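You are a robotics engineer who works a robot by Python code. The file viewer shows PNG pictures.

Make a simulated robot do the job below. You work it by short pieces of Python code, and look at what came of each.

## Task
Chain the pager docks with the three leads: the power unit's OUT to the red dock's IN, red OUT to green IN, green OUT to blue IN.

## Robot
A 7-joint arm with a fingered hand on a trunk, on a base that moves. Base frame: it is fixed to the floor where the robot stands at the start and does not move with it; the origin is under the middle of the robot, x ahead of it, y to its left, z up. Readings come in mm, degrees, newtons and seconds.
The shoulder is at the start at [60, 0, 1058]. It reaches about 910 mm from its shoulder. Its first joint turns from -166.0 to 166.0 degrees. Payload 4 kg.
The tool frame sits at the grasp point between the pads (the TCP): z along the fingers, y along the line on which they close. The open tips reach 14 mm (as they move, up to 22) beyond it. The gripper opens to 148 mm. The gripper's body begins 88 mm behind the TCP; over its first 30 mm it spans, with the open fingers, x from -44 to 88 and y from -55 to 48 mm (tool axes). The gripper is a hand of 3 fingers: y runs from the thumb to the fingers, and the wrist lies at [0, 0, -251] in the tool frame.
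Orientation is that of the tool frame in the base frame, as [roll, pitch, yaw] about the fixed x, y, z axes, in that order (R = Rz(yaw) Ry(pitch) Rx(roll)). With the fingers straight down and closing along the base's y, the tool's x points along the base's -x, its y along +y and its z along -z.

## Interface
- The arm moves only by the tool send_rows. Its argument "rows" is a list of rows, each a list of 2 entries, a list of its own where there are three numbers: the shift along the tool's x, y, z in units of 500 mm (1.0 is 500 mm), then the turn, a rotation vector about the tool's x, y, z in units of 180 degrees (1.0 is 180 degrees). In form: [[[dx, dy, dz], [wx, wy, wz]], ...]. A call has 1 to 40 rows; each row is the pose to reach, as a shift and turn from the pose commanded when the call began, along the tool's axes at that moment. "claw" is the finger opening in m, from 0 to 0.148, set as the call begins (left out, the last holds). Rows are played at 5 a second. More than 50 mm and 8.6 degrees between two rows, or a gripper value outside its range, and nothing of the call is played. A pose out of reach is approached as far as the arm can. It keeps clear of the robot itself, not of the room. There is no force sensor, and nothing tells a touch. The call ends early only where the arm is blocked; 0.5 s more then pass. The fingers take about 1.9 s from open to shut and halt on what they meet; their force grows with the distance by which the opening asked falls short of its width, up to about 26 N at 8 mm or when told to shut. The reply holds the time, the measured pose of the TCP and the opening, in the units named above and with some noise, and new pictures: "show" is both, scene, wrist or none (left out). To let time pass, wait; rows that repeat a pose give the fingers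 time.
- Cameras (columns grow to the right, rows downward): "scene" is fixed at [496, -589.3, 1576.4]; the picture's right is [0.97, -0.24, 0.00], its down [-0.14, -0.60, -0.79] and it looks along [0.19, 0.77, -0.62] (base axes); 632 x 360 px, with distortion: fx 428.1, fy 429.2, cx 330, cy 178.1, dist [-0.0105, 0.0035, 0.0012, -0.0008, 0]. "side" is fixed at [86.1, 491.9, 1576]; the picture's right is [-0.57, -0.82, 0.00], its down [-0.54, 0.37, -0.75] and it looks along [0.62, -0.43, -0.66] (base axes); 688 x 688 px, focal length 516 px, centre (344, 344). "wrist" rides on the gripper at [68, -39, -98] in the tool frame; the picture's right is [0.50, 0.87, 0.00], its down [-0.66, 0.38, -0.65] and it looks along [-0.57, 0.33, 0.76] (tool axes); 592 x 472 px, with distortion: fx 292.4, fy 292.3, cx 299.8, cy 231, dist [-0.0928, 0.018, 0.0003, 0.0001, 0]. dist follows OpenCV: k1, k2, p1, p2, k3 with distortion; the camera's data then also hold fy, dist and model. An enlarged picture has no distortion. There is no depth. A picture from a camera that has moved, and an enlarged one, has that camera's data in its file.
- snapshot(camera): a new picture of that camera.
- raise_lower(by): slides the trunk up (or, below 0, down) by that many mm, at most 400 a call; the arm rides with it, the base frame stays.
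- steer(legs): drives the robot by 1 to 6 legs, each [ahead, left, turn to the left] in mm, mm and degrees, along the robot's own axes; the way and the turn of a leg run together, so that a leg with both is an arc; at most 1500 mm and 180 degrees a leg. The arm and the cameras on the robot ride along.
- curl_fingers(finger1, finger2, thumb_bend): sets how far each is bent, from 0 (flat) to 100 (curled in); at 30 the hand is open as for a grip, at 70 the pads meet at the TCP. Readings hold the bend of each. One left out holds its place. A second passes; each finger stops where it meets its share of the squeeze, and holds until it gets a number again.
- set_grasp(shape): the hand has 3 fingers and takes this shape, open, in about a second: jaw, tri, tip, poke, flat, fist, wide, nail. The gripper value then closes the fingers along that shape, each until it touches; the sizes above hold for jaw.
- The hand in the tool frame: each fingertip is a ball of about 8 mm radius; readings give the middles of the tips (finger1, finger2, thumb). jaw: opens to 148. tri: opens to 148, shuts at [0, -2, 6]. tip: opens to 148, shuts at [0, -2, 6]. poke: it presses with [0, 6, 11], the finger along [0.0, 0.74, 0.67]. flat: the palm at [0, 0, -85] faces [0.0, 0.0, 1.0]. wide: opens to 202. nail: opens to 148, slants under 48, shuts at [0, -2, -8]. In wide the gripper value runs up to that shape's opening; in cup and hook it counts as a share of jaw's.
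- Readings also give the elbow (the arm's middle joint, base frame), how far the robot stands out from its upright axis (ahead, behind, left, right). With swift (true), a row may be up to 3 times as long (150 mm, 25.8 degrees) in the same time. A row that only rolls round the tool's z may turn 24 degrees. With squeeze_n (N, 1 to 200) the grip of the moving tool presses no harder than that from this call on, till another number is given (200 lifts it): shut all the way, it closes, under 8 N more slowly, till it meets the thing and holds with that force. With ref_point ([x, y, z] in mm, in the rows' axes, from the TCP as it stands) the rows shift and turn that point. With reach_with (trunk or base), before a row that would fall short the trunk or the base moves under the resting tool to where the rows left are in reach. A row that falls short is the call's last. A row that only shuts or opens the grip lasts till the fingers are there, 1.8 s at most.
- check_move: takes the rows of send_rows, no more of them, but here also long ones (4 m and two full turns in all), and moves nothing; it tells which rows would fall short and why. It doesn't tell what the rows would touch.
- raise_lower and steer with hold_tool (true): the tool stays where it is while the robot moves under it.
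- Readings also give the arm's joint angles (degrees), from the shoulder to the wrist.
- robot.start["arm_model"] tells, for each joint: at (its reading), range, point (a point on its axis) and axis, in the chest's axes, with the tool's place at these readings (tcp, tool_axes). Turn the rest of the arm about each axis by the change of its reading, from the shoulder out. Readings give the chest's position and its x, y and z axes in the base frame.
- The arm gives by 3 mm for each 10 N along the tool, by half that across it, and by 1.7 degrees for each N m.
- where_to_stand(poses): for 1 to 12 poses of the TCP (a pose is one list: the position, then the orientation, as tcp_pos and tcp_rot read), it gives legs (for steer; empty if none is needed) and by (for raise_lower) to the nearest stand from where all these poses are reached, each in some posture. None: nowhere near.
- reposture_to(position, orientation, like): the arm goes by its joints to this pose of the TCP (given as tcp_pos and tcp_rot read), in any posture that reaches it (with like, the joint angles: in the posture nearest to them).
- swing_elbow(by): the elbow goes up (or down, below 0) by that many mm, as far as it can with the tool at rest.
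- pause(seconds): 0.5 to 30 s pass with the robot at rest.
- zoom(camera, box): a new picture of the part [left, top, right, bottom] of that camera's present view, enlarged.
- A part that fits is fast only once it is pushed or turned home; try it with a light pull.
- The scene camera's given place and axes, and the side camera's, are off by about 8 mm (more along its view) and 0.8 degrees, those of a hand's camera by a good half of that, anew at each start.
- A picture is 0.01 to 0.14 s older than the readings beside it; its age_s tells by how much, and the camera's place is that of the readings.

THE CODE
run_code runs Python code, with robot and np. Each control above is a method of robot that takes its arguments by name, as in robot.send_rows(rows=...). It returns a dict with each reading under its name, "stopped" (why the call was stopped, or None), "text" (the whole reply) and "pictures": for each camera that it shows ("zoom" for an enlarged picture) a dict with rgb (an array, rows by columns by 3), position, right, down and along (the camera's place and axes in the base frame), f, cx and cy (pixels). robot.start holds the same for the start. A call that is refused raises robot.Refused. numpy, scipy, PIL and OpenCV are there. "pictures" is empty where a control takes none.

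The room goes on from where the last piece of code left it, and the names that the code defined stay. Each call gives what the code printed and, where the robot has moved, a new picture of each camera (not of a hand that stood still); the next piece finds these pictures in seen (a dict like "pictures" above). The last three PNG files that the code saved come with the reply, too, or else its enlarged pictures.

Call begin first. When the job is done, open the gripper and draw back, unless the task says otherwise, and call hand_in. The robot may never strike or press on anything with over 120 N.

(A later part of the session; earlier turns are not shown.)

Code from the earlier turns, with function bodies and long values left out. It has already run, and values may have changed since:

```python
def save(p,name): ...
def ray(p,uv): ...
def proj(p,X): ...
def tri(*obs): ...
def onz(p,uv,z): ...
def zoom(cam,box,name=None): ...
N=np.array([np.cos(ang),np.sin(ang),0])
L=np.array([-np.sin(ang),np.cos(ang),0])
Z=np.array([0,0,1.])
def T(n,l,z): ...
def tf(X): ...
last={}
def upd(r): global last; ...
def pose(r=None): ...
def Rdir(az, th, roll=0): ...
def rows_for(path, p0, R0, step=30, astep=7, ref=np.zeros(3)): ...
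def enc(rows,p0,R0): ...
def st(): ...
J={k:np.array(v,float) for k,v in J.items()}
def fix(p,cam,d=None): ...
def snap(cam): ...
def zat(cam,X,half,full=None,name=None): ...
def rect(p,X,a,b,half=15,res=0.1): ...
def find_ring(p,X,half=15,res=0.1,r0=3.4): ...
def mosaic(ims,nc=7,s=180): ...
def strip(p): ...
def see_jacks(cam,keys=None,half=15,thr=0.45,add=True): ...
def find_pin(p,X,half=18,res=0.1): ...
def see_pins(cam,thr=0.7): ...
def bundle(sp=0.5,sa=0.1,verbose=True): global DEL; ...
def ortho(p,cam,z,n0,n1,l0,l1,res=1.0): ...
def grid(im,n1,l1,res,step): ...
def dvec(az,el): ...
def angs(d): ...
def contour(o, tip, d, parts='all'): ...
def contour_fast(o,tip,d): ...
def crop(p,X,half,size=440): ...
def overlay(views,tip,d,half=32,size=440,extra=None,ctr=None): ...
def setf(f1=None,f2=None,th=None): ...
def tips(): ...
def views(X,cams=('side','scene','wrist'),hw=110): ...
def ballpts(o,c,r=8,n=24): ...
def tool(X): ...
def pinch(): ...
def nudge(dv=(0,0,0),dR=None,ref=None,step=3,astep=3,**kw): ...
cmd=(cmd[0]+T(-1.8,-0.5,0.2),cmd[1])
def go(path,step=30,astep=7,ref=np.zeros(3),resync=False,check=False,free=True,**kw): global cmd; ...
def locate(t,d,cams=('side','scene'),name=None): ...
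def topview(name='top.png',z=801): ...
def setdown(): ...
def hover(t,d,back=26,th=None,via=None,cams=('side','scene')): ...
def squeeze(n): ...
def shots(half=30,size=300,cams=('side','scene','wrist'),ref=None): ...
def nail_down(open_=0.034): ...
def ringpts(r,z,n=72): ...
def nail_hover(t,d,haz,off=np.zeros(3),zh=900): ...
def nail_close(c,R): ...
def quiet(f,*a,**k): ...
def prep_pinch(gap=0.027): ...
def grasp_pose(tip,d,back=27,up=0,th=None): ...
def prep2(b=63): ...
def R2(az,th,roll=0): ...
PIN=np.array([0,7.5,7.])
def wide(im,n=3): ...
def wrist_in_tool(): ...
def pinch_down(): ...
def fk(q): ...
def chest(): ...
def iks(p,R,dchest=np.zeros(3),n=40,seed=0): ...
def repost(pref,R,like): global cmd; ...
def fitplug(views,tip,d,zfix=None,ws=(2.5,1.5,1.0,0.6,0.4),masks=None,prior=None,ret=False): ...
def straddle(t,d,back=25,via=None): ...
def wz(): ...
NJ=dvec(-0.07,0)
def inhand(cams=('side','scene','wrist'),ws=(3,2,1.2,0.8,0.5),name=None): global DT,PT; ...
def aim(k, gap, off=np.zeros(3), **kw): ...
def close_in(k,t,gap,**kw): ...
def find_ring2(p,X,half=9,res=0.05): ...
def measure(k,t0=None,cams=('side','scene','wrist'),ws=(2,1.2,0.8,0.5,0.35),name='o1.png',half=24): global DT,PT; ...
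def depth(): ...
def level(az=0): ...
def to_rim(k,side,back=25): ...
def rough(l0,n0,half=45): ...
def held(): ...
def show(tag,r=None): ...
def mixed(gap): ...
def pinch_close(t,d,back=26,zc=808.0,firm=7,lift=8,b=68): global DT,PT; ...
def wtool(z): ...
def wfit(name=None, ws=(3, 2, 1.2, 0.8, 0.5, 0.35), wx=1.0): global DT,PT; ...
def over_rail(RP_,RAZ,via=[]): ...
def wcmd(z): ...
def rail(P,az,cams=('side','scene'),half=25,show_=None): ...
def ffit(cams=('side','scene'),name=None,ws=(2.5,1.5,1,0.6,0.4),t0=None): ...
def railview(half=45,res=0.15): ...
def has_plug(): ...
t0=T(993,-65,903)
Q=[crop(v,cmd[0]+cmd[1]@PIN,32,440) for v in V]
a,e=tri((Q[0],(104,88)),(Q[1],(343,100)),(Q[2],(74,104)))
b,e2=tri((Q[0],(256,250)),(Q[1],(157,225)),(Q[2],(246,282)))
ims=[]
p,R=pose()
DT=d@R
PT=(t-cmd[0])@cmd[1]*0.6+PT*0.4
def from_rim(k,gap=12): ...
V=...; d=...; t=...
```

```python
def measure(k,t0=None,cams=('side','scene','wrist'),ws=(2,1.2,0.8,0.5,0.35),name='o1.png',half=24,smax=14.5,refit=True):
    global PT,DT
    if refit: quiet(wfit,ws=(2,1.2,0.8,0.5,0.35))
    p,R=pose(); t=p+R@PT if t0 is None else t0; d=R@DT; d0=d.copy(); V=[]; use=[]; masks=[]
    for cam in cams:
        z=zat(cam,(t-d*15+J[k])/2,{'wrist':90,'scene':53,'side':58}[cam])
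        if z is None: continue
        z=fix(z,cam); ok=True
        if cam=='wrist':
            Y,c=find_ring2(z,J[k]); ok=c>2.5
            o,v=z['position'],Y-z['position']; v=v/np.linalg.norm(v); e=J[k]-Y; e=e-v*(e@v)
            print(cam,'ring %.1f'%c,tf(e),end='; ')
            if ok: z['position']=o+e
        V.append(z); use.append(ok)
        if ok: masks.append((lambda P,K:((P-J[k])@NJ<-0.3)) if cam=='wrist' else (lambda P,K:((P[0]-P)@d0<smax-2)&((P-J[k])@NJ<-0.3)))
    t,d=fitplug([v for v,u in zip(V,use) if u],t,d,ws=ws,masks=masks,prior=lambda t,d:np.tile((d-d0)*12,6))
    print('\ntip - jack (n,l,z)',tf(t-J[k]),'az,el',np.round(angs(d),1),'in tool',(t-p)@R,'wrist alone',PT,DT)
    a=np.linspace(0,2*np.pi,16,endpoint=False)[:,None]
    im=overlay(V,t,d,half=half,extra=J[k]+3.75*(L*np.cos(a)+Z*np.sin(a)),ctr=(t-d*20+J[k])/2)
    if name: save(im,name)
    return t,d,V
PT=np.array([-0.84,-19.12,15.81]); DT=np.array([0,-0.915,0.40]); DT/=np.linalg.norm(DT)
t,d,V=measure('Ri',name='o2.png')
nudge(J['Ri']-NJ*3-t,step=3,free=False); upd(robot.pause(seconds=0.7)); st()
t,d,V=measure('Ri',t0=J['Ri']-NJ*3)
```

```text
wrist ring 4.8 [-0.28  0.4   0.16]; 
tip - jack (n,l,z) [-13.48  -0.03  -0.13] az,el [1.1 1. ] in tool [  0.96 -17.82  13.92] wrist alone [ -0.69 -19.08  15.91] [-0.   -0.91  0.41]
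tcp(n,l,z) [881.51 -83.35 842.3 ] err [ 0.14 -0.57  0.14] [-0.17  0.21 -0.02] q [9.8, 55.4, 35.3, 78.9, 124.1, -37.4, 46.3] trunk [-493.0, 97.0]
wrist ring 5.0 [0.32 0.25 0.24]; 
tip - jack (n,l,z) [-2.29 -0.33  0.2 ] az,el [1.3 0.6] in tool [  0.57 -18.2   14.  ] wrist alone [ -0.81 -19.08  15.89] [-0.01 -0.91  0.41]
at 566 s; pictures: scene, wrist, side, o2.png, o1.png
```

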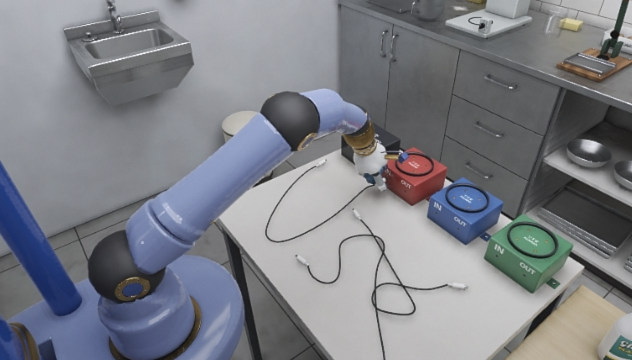

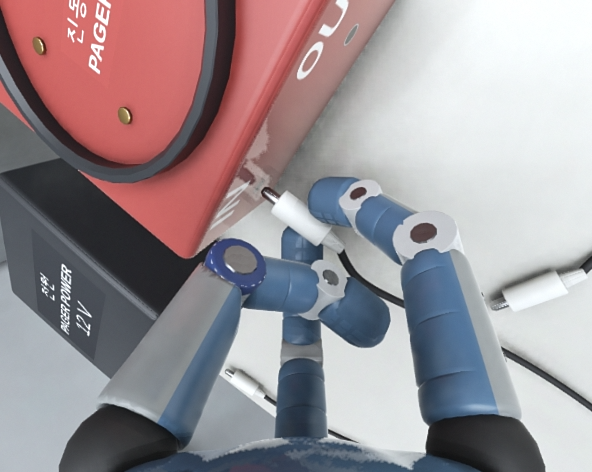

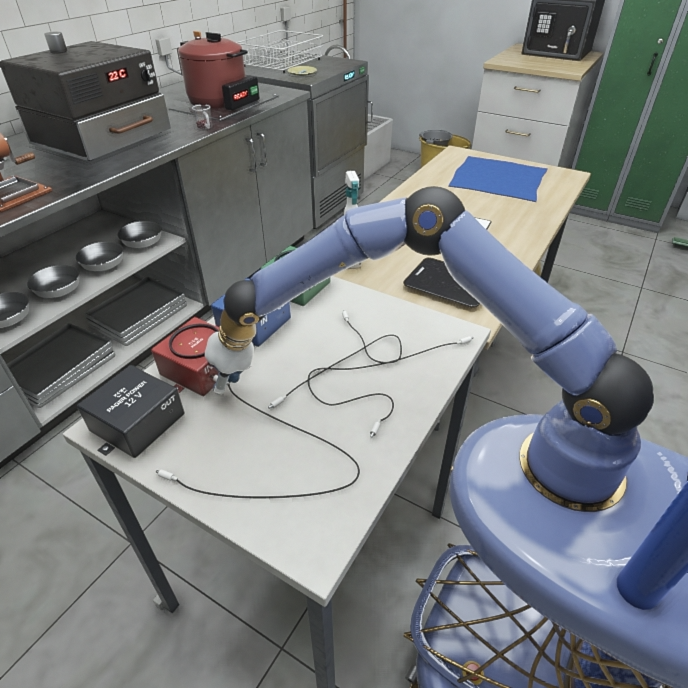

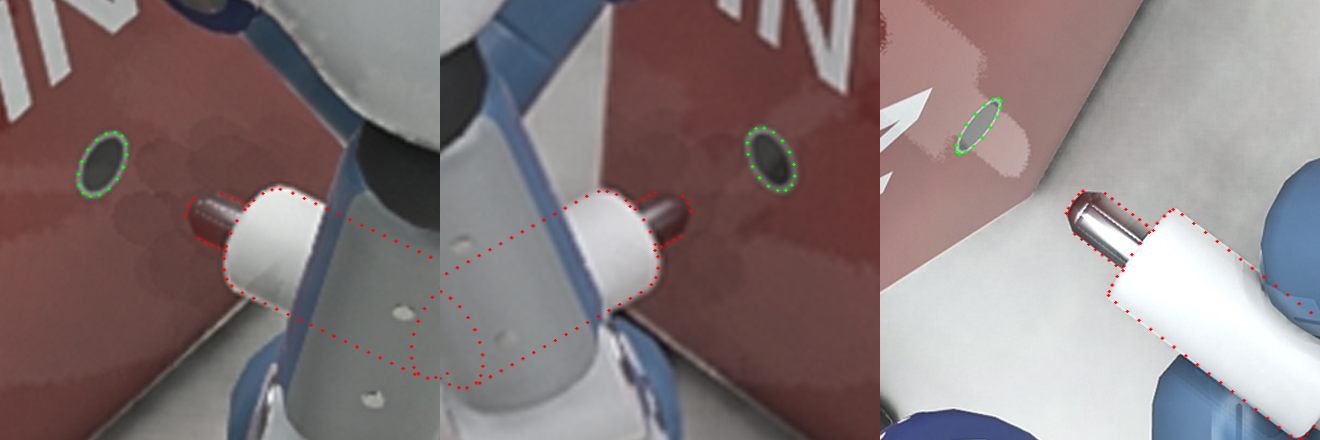

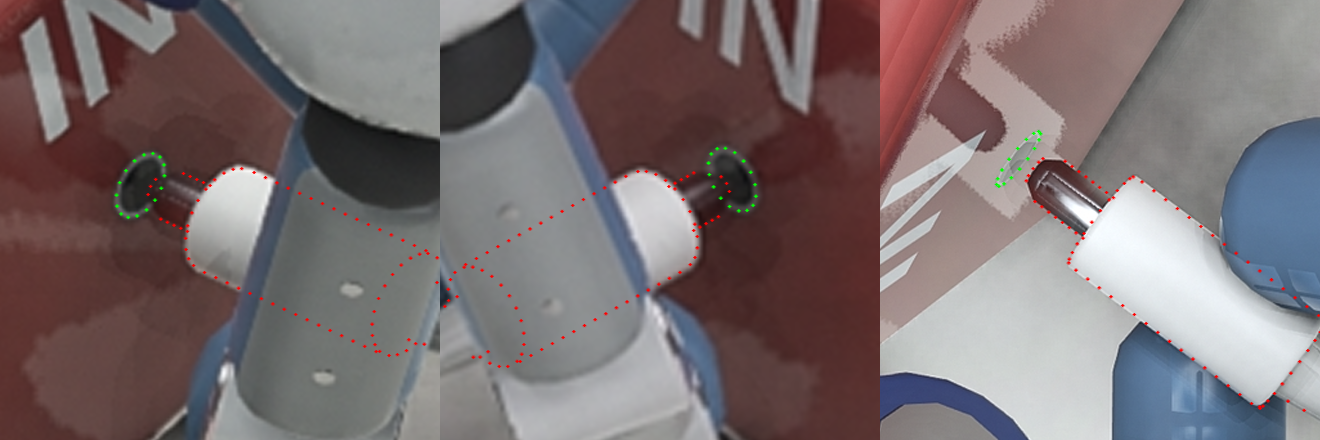

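```python
nudge(T(0,0.3,-0.1),free=False)
ims=[]; t_=J['Ri']-NJ*2.3
for i in range(3):
    nudge(NJ*1.5,step=1,free=False); upd(robot.pause(seconds=0.5)); 
    t_,d,V=measure('Ri',t0=t_+NJ*1.0,name='o2.png'); print(tf(pose()[0]-cmd[0]),last['fingertips'][:2]); ims.append(wz()['rgb'])
save(np.hstack([i[:,20:480] for i in ims]),'o1.png')
```

```text
wrist ring 6.2 [ 1.09 -0.39  0.02]; 
tip - jack (n,l,z) [-1.71  1.6   0.19] az,el [1.3 0.5] in tool [ -0.72 -18.06  14.5 ] wrist alone [ -0.78 -19.06  15.9 ] [-0.01 -0.91  0.41]
[-0.85 -0.22  0.74] [[12.0, 5.5, 6.1], [-11.4, 6.5, 6.5]]
wrist ring 4.7 [0.68 0.26 0.32]; 
tip - jack (n,l,z) [ 0.25  0.79 -1.24] az,el [ 2.6 -3.2] in tool [ -0.51 -17.15  15.  ] wrist alone [  0.21 -18.68  15.47] [-0.03 -0.89  0.46]
[ 0.22 -0.82  0.14] [[12.0, 5.5, 6.1], [-10.1, 6.7, 7.3]]
wrist ring 2.3 [-0.32  0.41  0.19]; 
tip - jack (n,l,z) [ 0.84  0.67 -1.01] az,el [ 2.9 -3.3] in tool [  0.05 -18.09  15.5 ] wrist alone [ -0.68 -17.88  16.52] [-0.03 -0.88  0.47]
[-1.74 -0.39  0.44] [[12.0, 5.5, 6.1], [-10.3, 7.8, 6.2]]
at 570 s; pictures: scene, wrist, side, o2.png, o1.png
```

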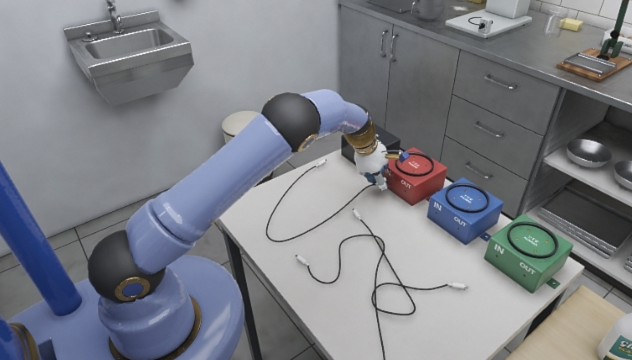

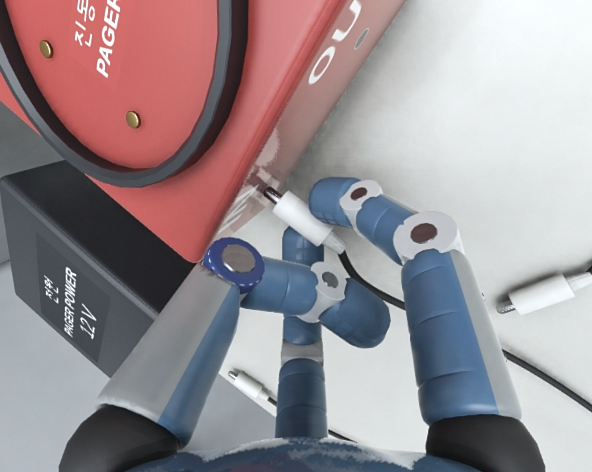

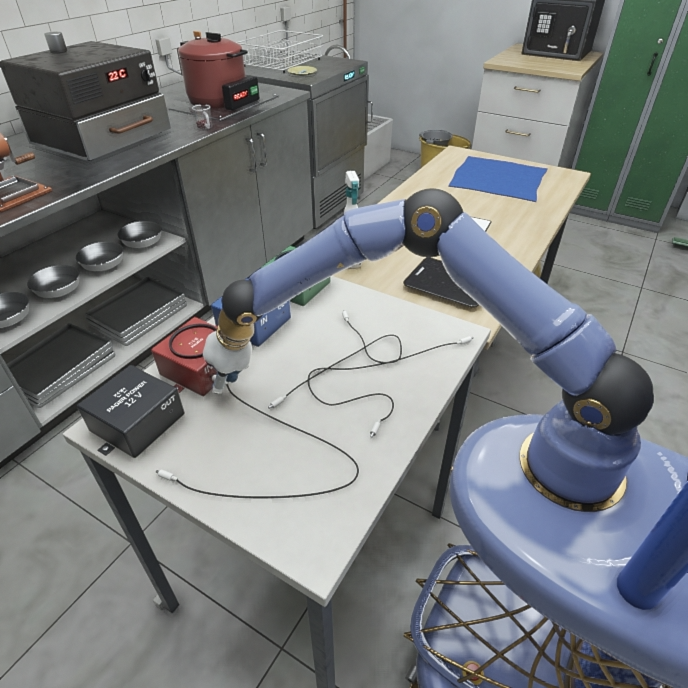

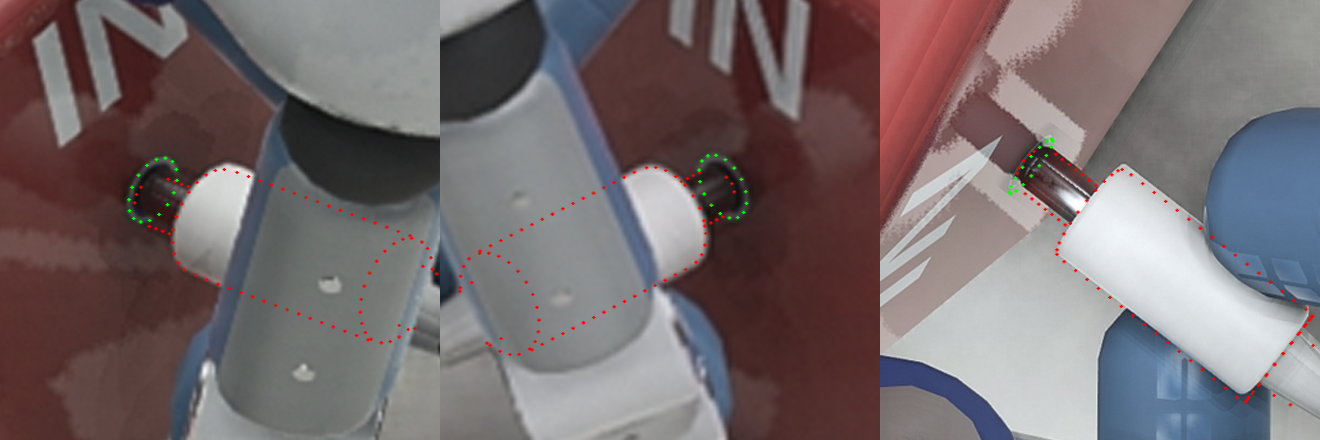

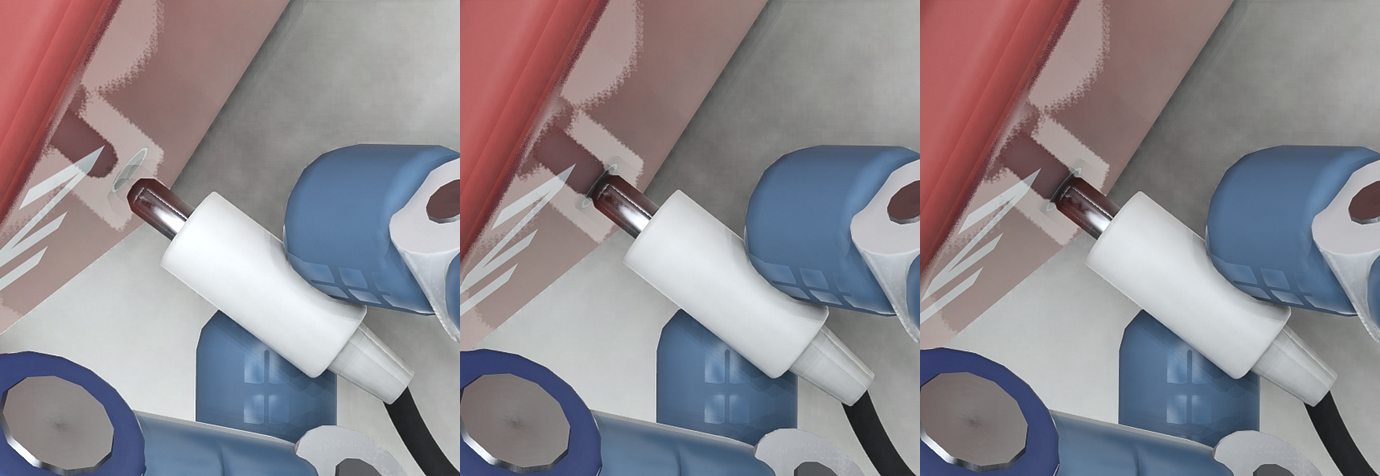

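```python
squeeze(18); setf(69.5,69.5)
nudge(T(0,-0.5,0.4),free=False)
ims=[wz()['rgb']]
for i in range(2):
    nudge(NJ*1.5,step=1,free=False); upd(robot.pause(seconds=0.5)); 
    print(tf(pose()[0]-cmd[0]),last['fingertips'][:2]); ims.append(wz()['rgb'])
save(np.hstack([i[:,20:480] for i in ims]),'o1.png')
t_,d,V=measure('Ri',t0=t_+NJ*1.5,name='o2.png',ws=(2.5,2,1.2,0.8,0.5,0.35))
```

```text
bend [67.0, 67.0, 100.0] tips [[12.7, 5.7, 6.6], [-9.4, 7.0, 8.5], [0.1, 27.4, -42.0]]
[-1.13  0.93  0.74] [[11.5, 6.0, 7.2], [-9.4, 7.0, 8.5]]
[-1.32 -0.31  0.44] [[11.5, 6.0, 7.2], [-9.0, 7.7, 8.4]]
wrist ring 3.0 [-0.47  1.41  0.8 ]; 
tip - jack (n,l,z) [2.55 0.11 0.06] az,el [1.2 1.4] in tool [  0.15 -16.8   14.18] wrist alone [ -0.37 -17.66  15.7 ] [-0.01 -0.92  0.39]
at 575 s; pictures: scene, wrist, side, o1.png, o2.png
```

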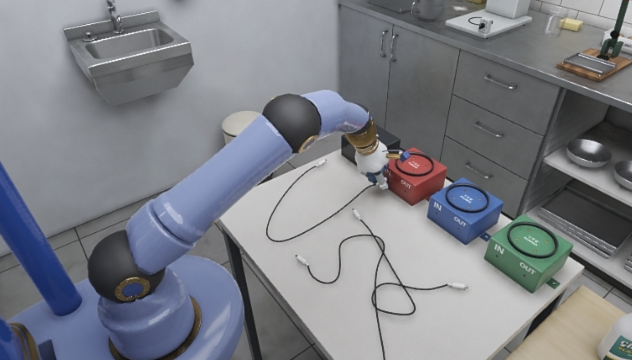

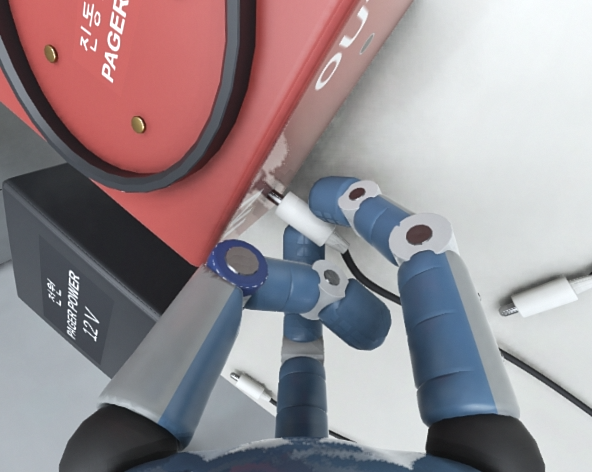

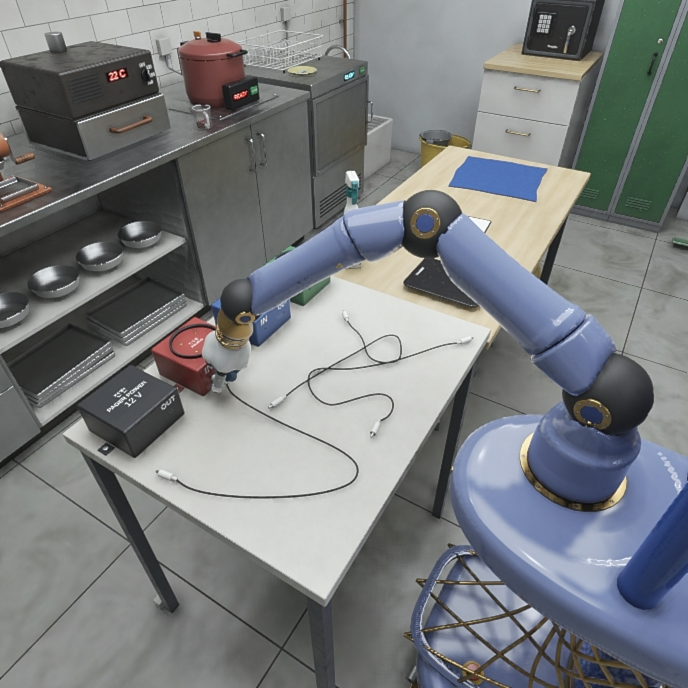

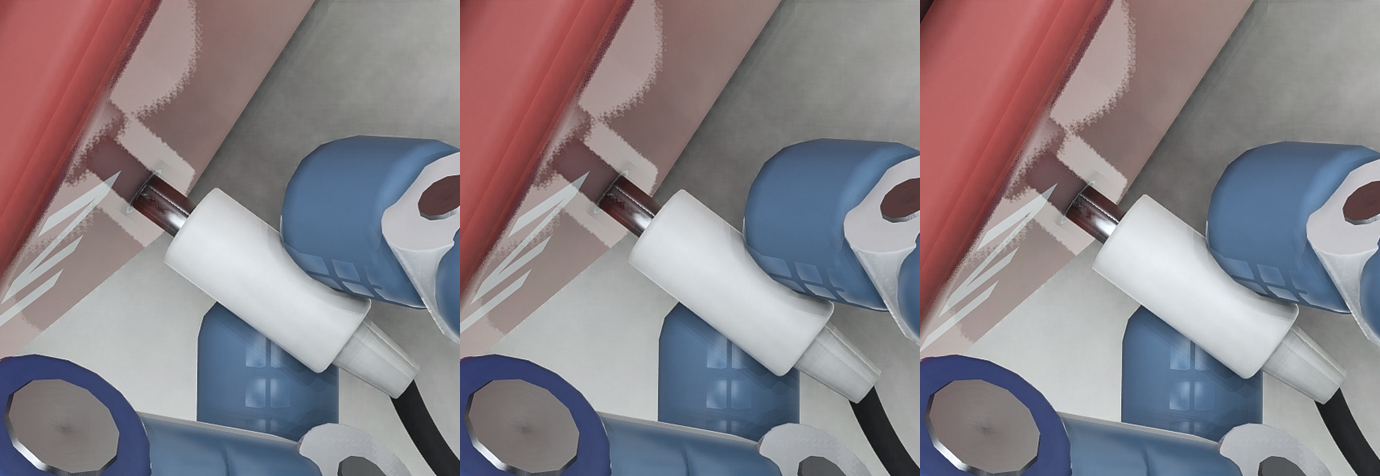

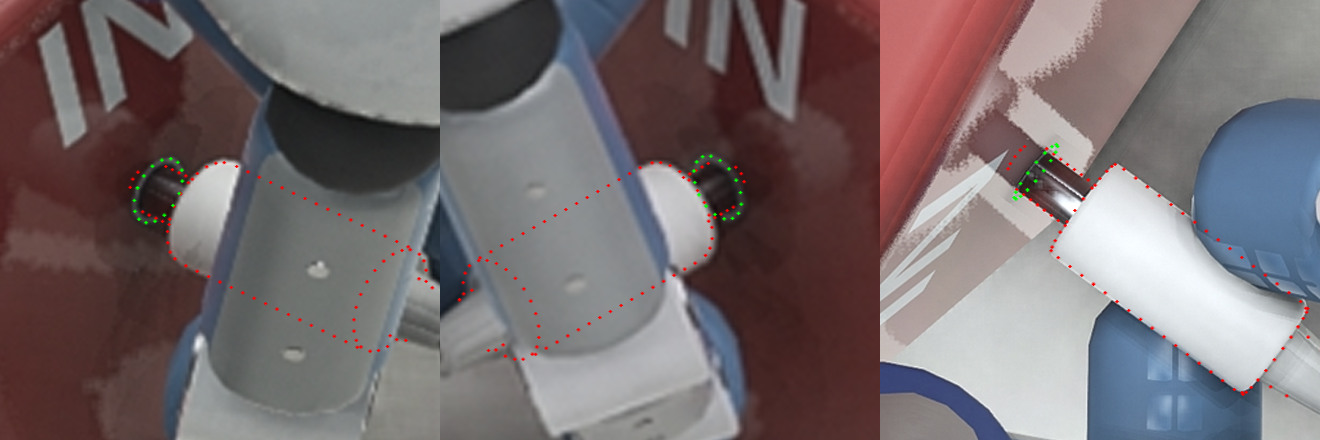

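```python
ims=[]
for i in range(3):
    quiet(nudge,NJ*2,step=1,free=False); upd(robot.pause(seconds=0.5)); 
    print(tf(pose()[0]-cmd[0]),last['fingertips'][:2]); ims.append(wz()['rgb'])
save(np.hstack([i[:,20:480] for i in ims]),'o1.png')
V=views(J['Ri']-NJ*8,hw=90); save(np.hstack([crop(v,J['Ri']-NJ*8,22,440)['rgb'] for v in V]),'o2.png')
```

```text
[-1.42  0.27  0.44] [[12.7, 7.6, 7.0], [-9.5, 7.4, 8.5]]
[-1.48 -0.05  0.44] [[12.1, 8.1, 8.5], [-10.2, 8.8, 7.9]]
[-2.41 -0.09  0.04] [[8.4, 6.0, 6.9], [-7.0, 9.9, 7.4]]
at 578 s; pictures: scene, wrist, side, o1.png, o2.png
```

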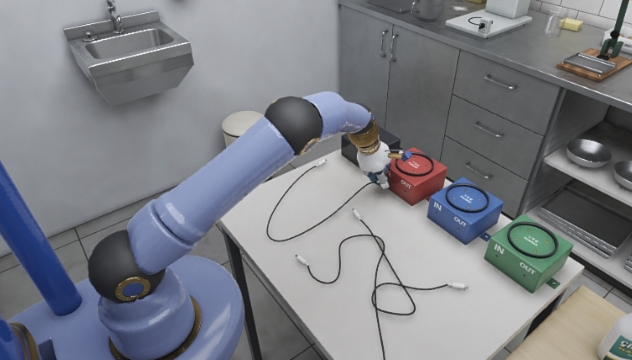

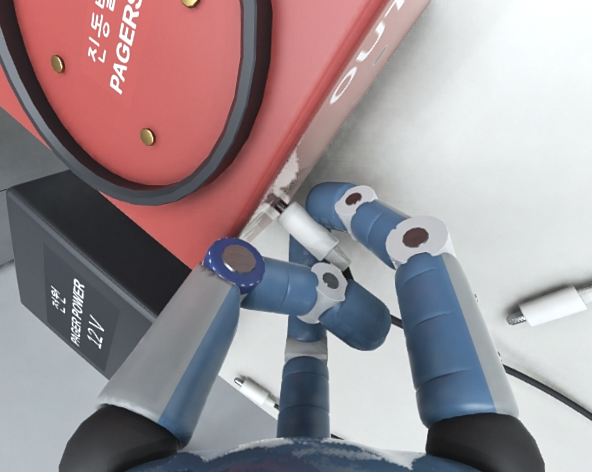

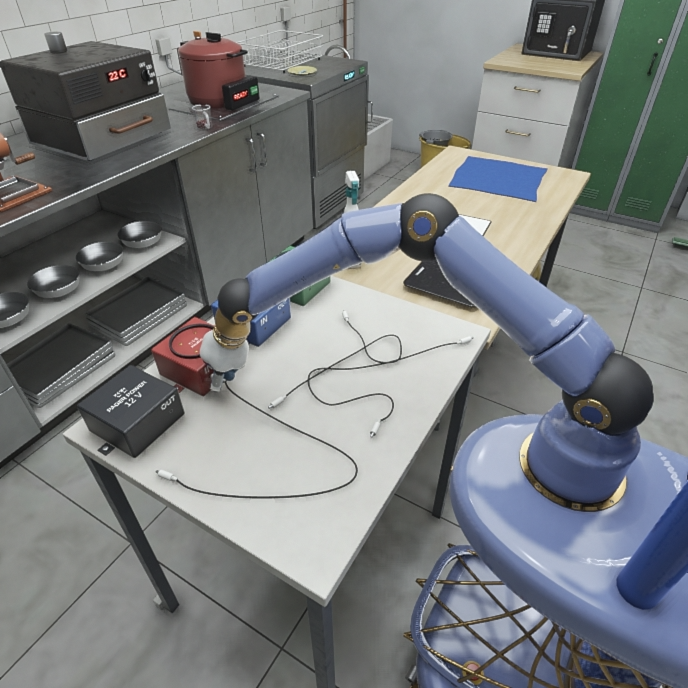

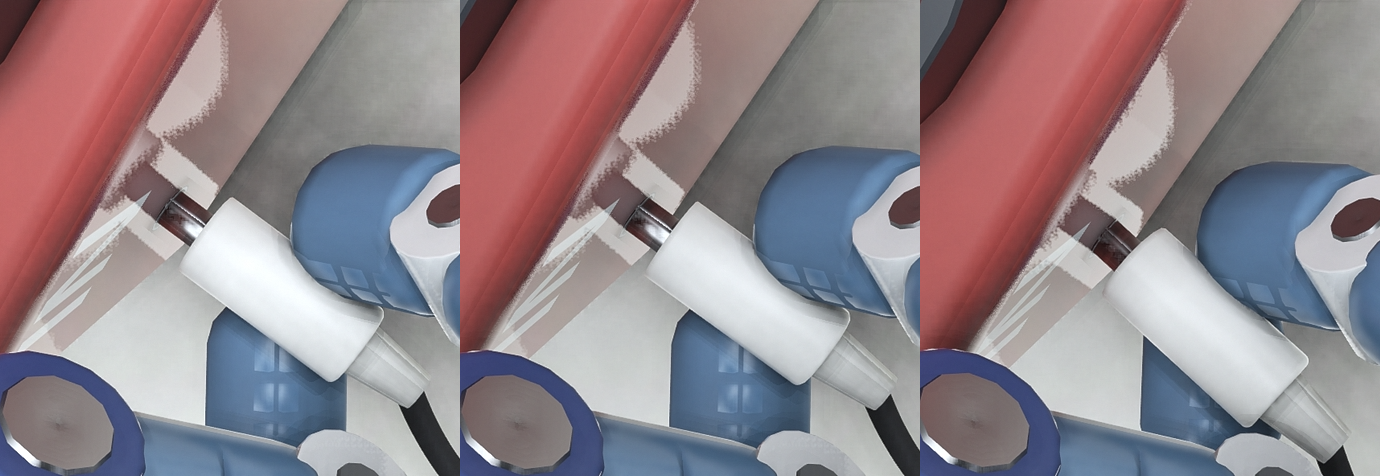

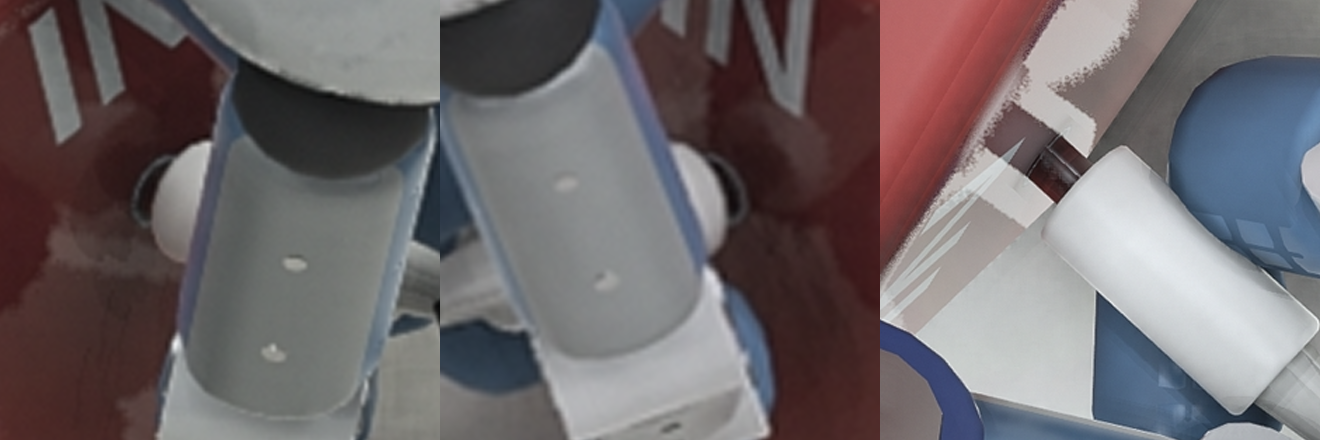

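```python
ims=[]
setf(66.5,66); ims.append(wz()['rgb'])
quiet(nudge,-NJ*2,step=1,free=False); setf(65,65); ims.append(wz()['rgb'])
setf(63,63); upd(robot.pause(seconds=1)); ims.append(wz()['rgb'])
save(np.hstack([i[:,20:480] for i in ims]),'o1.png')
V=views(J['Ri']-NJ*12,hw=90); save(np.hstack([crop(v,J['Ri']-NJ*12,28,440)['rgb'] for v in V]),'o2.png')
```

```text
bend [66.0, 66.0, 100.0] tips [[13.0, 8.6, 7.3], [-12.1, 8.1, 5.6], [1.1, 28.3, -40.0]]
bend [65.0, 65.0, 99.0] tips [[14.8, 9.5, 6.1], [-15.8, 8.7, 7.0], [-0.5, 27.9, -37.9]]
bend [63.0, 63.0, 100.0] tips [[18.8, 11.6, 5.7], [-17.3, 9.5, 5.6], [-0.5, 27.9, -37.9]]
at 583 s; pictures: scene, wrist, side, o1.png, o2.png
```

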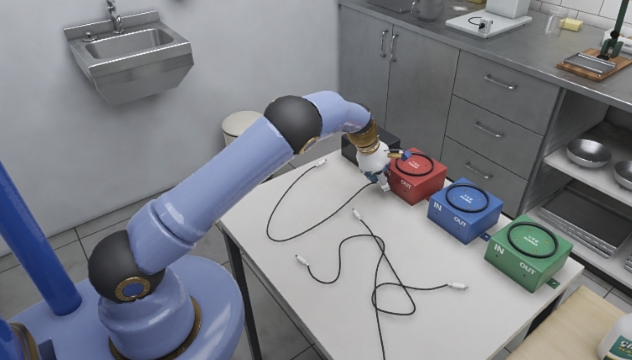

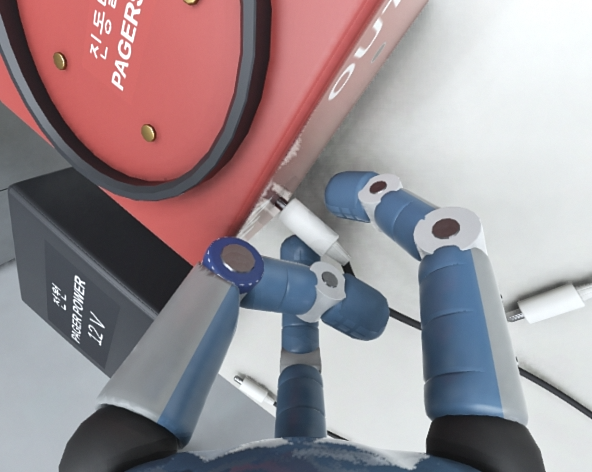

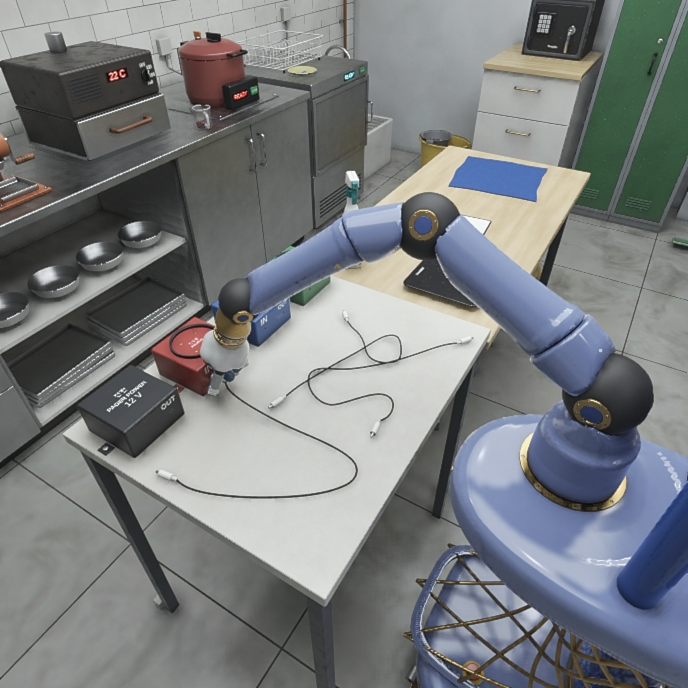

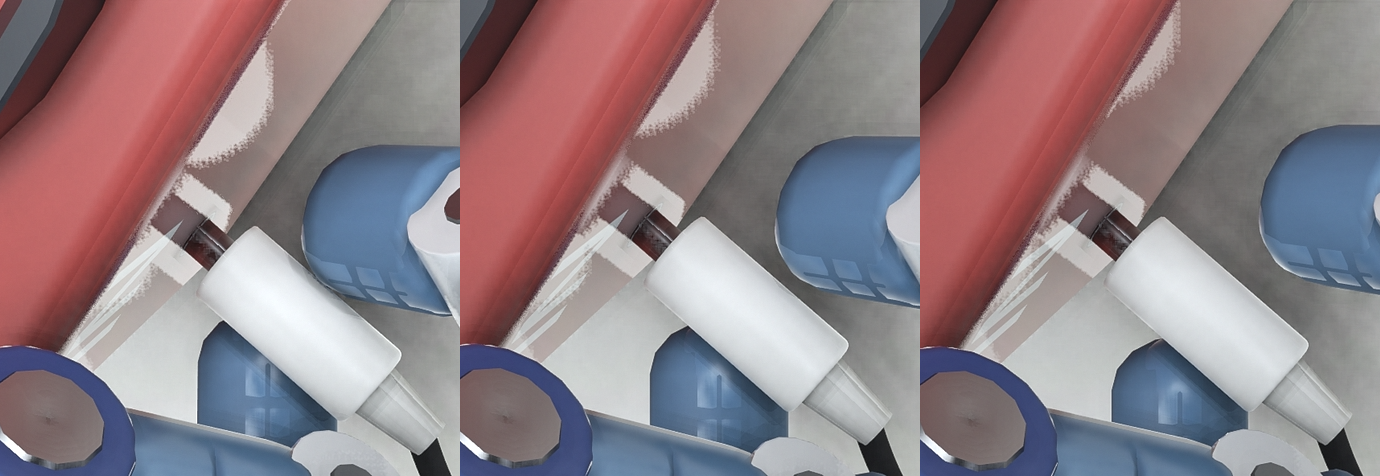

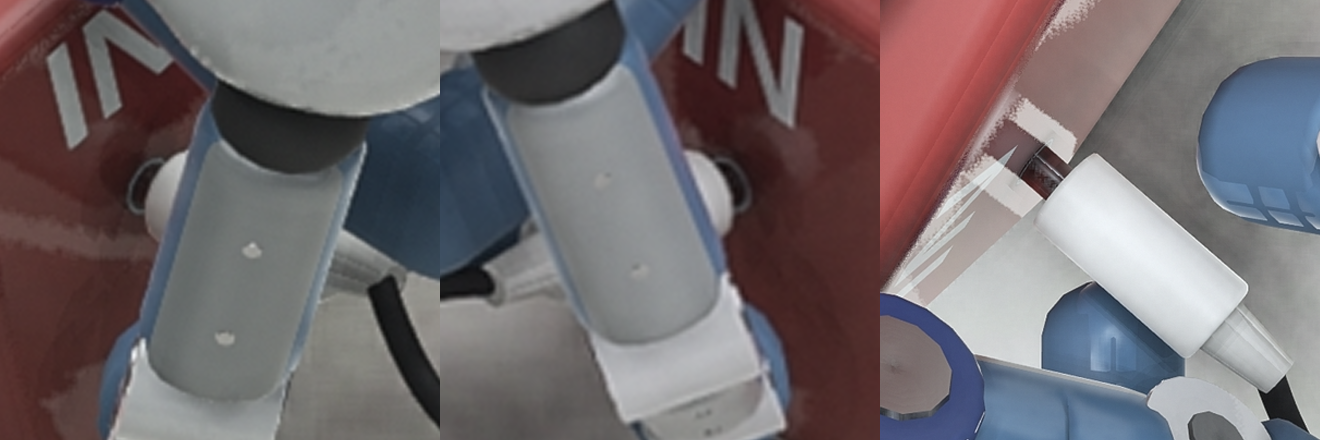

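```python
setf(61,61); nudge(T(-4,0,18),step=4); nudge(T(-25,0,20),step=8)
go([(J['Ri']-NJ*45+Z*45,R2(0,42))],ref=PIN,step=10,astep=3); upd(robot.pause(seconds=0.5)); st()
def injack(k,depth0=5,az0=0,el0=0,cams=('side','scene'),name='o1.png',ws=(3,2,1.2,0.8,0.5,0.35)):
    d=dvec(az0,el0); t=J[k]+d*depth0
    V=views(t-d*20,cams=cams,hw=90)
    m=lambda P,K:((P-J[k])@NJ<-0.5)
    def prior(t,d): x=t-d*((t-J[k])@NJ)/(d@NJ); return np.tile((x-J[k])*1.0,2)
    t,d=fitplug(V,t,d,ws=ws,masks=[m]*len(V),prior=prior)
    x=t-d*((t-J[k])@NJ)/(d@NJ)
    print(k,'depth %.2f'%((t-J[k])@NJ),'az,el',np.round(angs(d),1),'axis at the face',tf(x-J[k]))
    im=overlay(V,t,d,half=26)
    if name: save(im,name)
    return t,d,im
t,d,im=injack('Ri',4.5,0,-15,cams=('side','scene','wrist'))
```

```text
bend [61.0, 61.0, 99.0] tips [[20.6, 12.7, 6.5], [-21.1, 12.8, 6.3], [-0.5, 27.9, -37.9]]
tcp(n,l,z) [862.17 -82.29 893.1 ] err [0.11 0.69 0.76] [0.04 0.07 0.  ] q [-8.0, 38.2, 7.2, 101.2, 86.2, -12.1, 100.9] trunk [-493.0, 97.0]
Ri depth 3.72 az,el [ 1.8 -8.2] axis at the face [ 0.    0.03 -0.13]
at 589 s; pictures: scene, wrist, side, o1.png
```

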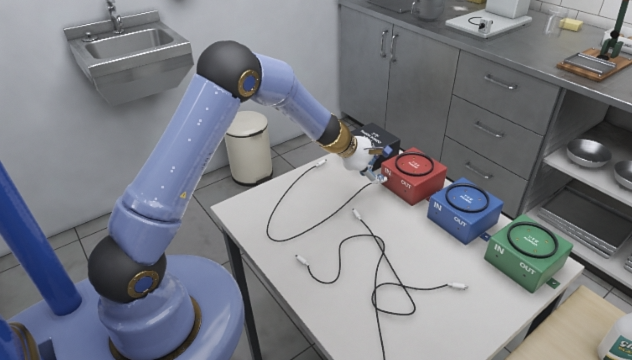

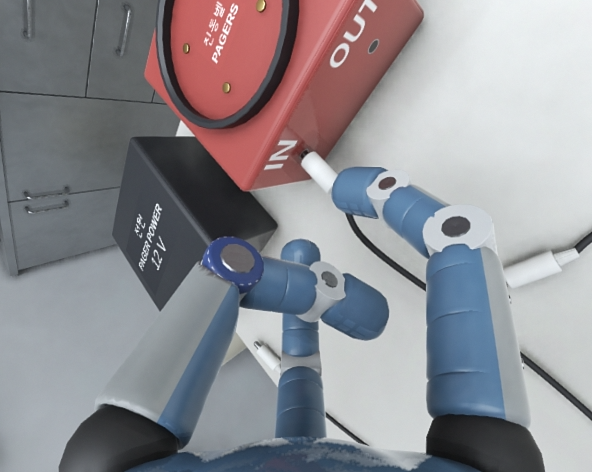

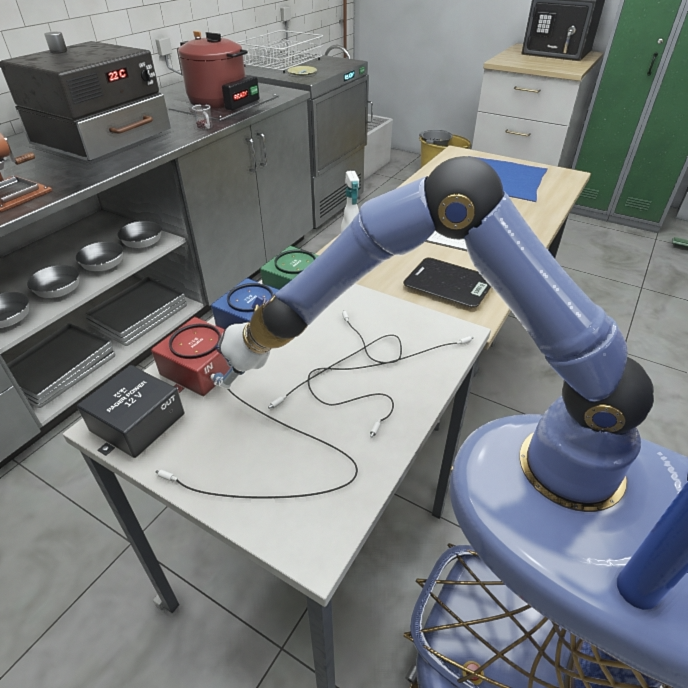

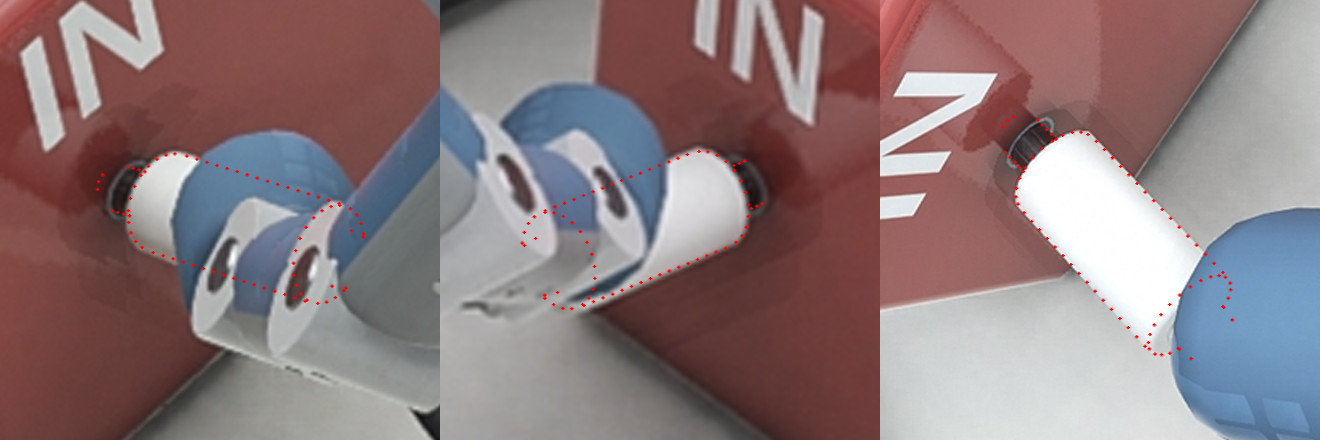

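```python
FK=np.array([0,6.0,6.5])     # middle of the tips when closed on the strain relief
def fork_on(t,d,s=42,up=0.8):
    setf(63,63); squeeze(5)
    R=R2(0,42); p=t-d*s+Z*up
    go([(p+Z*25,R)],ref=FK,step=8); upd(robot.pause(seconds=0.5)); go([(p+Z*10,R)],ref=FK,step=5); go([(p,R)],ref=FK,step=3); upd(robot.pause(seconds=0.5)); st()
    z=wcmd(wz()); t2,d2=fitplug([z],t,d,ws=(2,1.2,0.8,0.5),masks=[lambda P,K:((P-t)@d<-6)],prior=lambda tt,dd:np.concatenate([np.tile((dd-d)*15,4),(tt-t)*0.5]))
    print('seen from the commanded pose, shifted by',tf(t2-t))
    return t2-t,overlay([z],t2,d2,half=30)
e,im=fork_on(t,d)
save(np.hstack([im,wide(shots(30,440,ref=FK,cams=('side','scene')))]),'o1.png')
```

```text
bend [63.0, 63.0, 100.0] tips [[18.0, 10.6, 5.6], [-18.7, 9.5, 6.0], [-0.5, 27.9, -37.9]]
tcp(n,l,z) [868.8  -85.35 852.1 ] err [ 0.24 -0.67  0.19] [0.07 0.07 0.03] q [-4.8, 44.1, 11.1, 99.7, 68.9, -14.9, 115.8] trunk [-493.0, 97.0]
seen from the commanded pose, shifted by [-0.06 -1.14  2.81]
at 595 s; pictures: scene, wrist, side, o1.png
```

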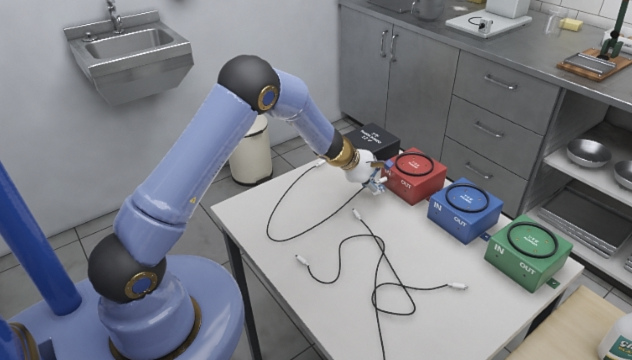

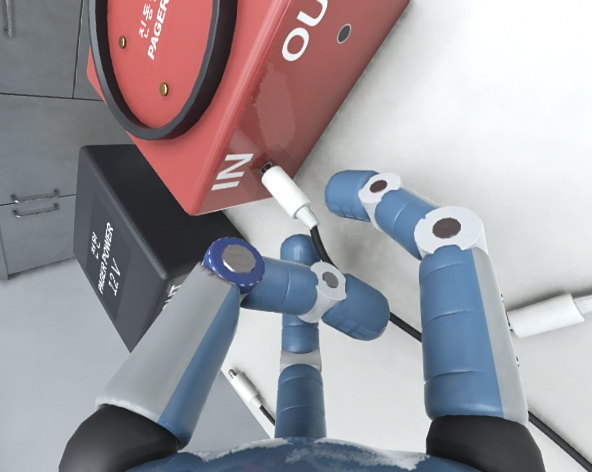

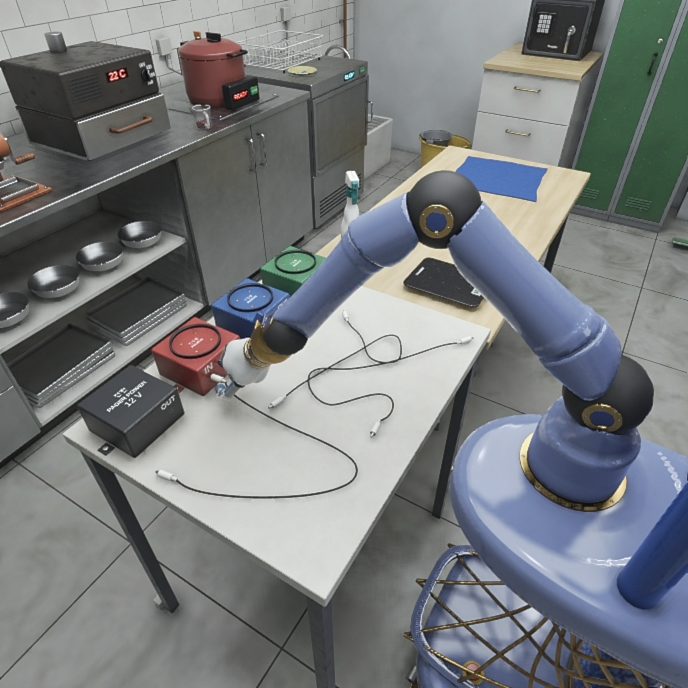

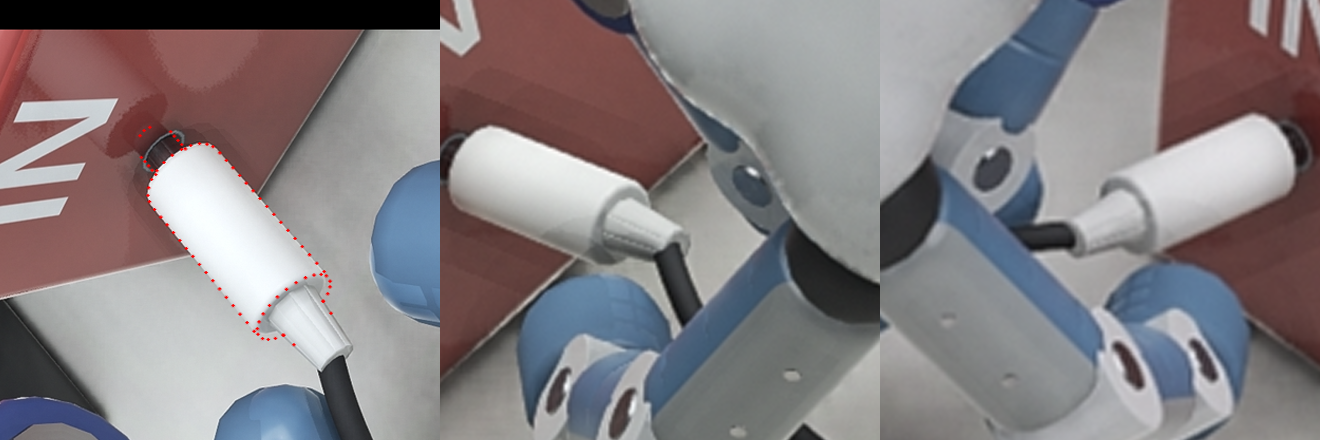

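```python
import inspect
st()
```

```text
tcp(n,l,z) [868.8  -85.35 852.1 ] err [ 0.24 -0.67  0.19] [0.07 0.07 0.03] q [-4.8, 44.1, 11.1, 99.7, 68.9, -14.9, 115.8] trunk [-493.0, 97.0]
at 595 s; pictures: none, as the robot has not moved
```

```python
print(last['fingertips'],last['bend'])
print(tf(t),angs(d))
V=views(t-d*25,cams=('side','scene','wrist'),hw=120)
save(np.hstack([crop(v,t-d*28,45,480)['rgb'] for v in V]),'o1.png')
save(robot.snapshot(camera='side')['pictures']['side']['rgb'],'o2.png')
```

```text
[[18.0, 10.6, 5.6], [-18.7, 9.5, 6.0], [0.2, 28.9, -38.9]] [63.0, 63.0, 100.0]
[909.88 -83.13 836.2 ] (np.float64(1.8122128235181683), np.float64(-8.21676077990541))
at 595 s; pictures: o1.png, o2.png
```

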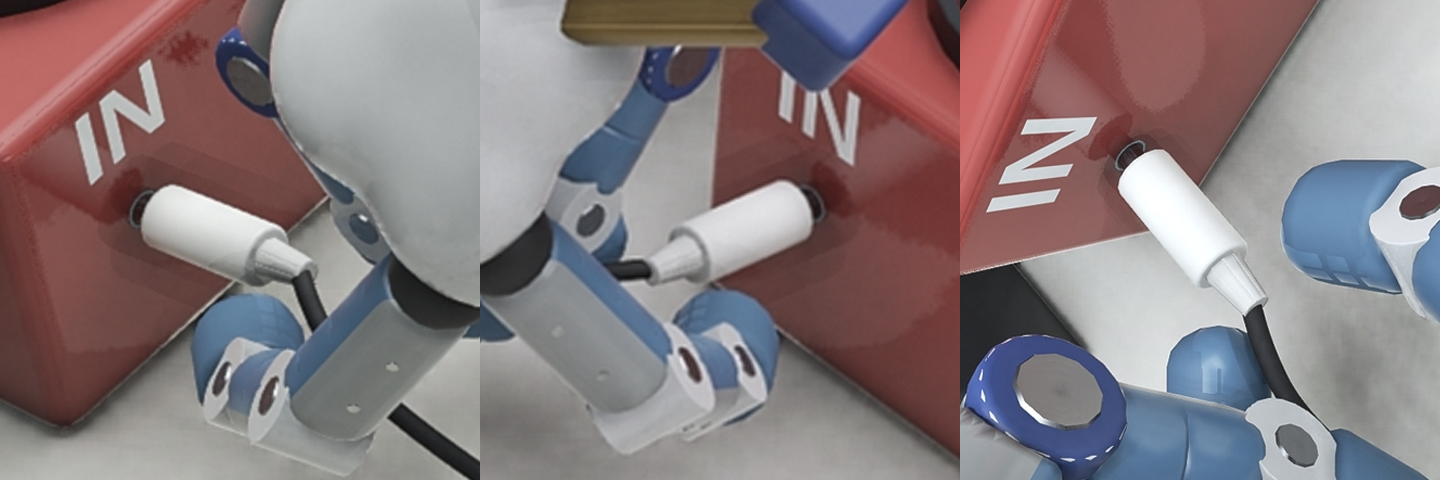

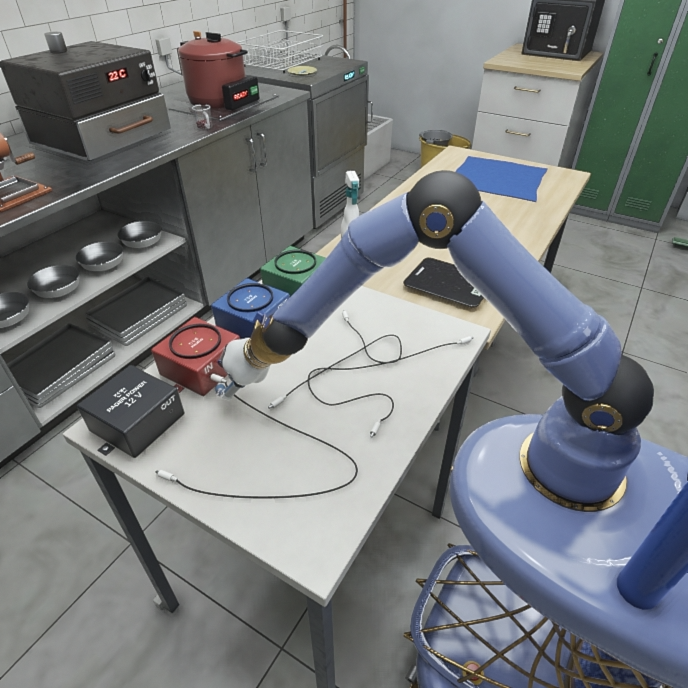

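```python
nudge(Z*1.0,ref=FK,free=False)
setf(66.5,66.5)
def tipsov(V,ctr,half=35,size=480,extra=None):
    p,R=cmd
    pts=[p+R@np.array(x) for x in last['fingertips'][:2]]
    return pts
st()
V=views(t-d*25,cams=('side','scene','wrist'),hw=120)
p,R=cmd
pts=np.array([p+R@np.array(x) for x in last['fingertips'][:2]]); print([tf(x) for x in pts], tf(t-d*42))
save(overlay(V,t,d,half=35,extra=pts,ctr=t-d*30),'o1.png')
```

```text
bend [66.0, 65.0, 99.0] tips [[13.8, 8.0, 6.4], [-14.4, 8.6, 5.9], [-0.3, 28.3, -39.1]]
tcp(n,l,z) [869.26 -84.79 853.7 ] err [ 0.71 -0.11  0.79] [-0.33 -0.23 -0.07] q [-4.6, 44.1, 11.5, 99.9, 67.9, -15.6, 116.5] trunk [-493.0, 97.0]
[array([866.88, -98.47, 842.8 ]), array([866.11, -70.27, 842.78])] [868.33 -84.44 842.2 ]
at 597 s; pictures: scene, wrist, side, o1.png
```

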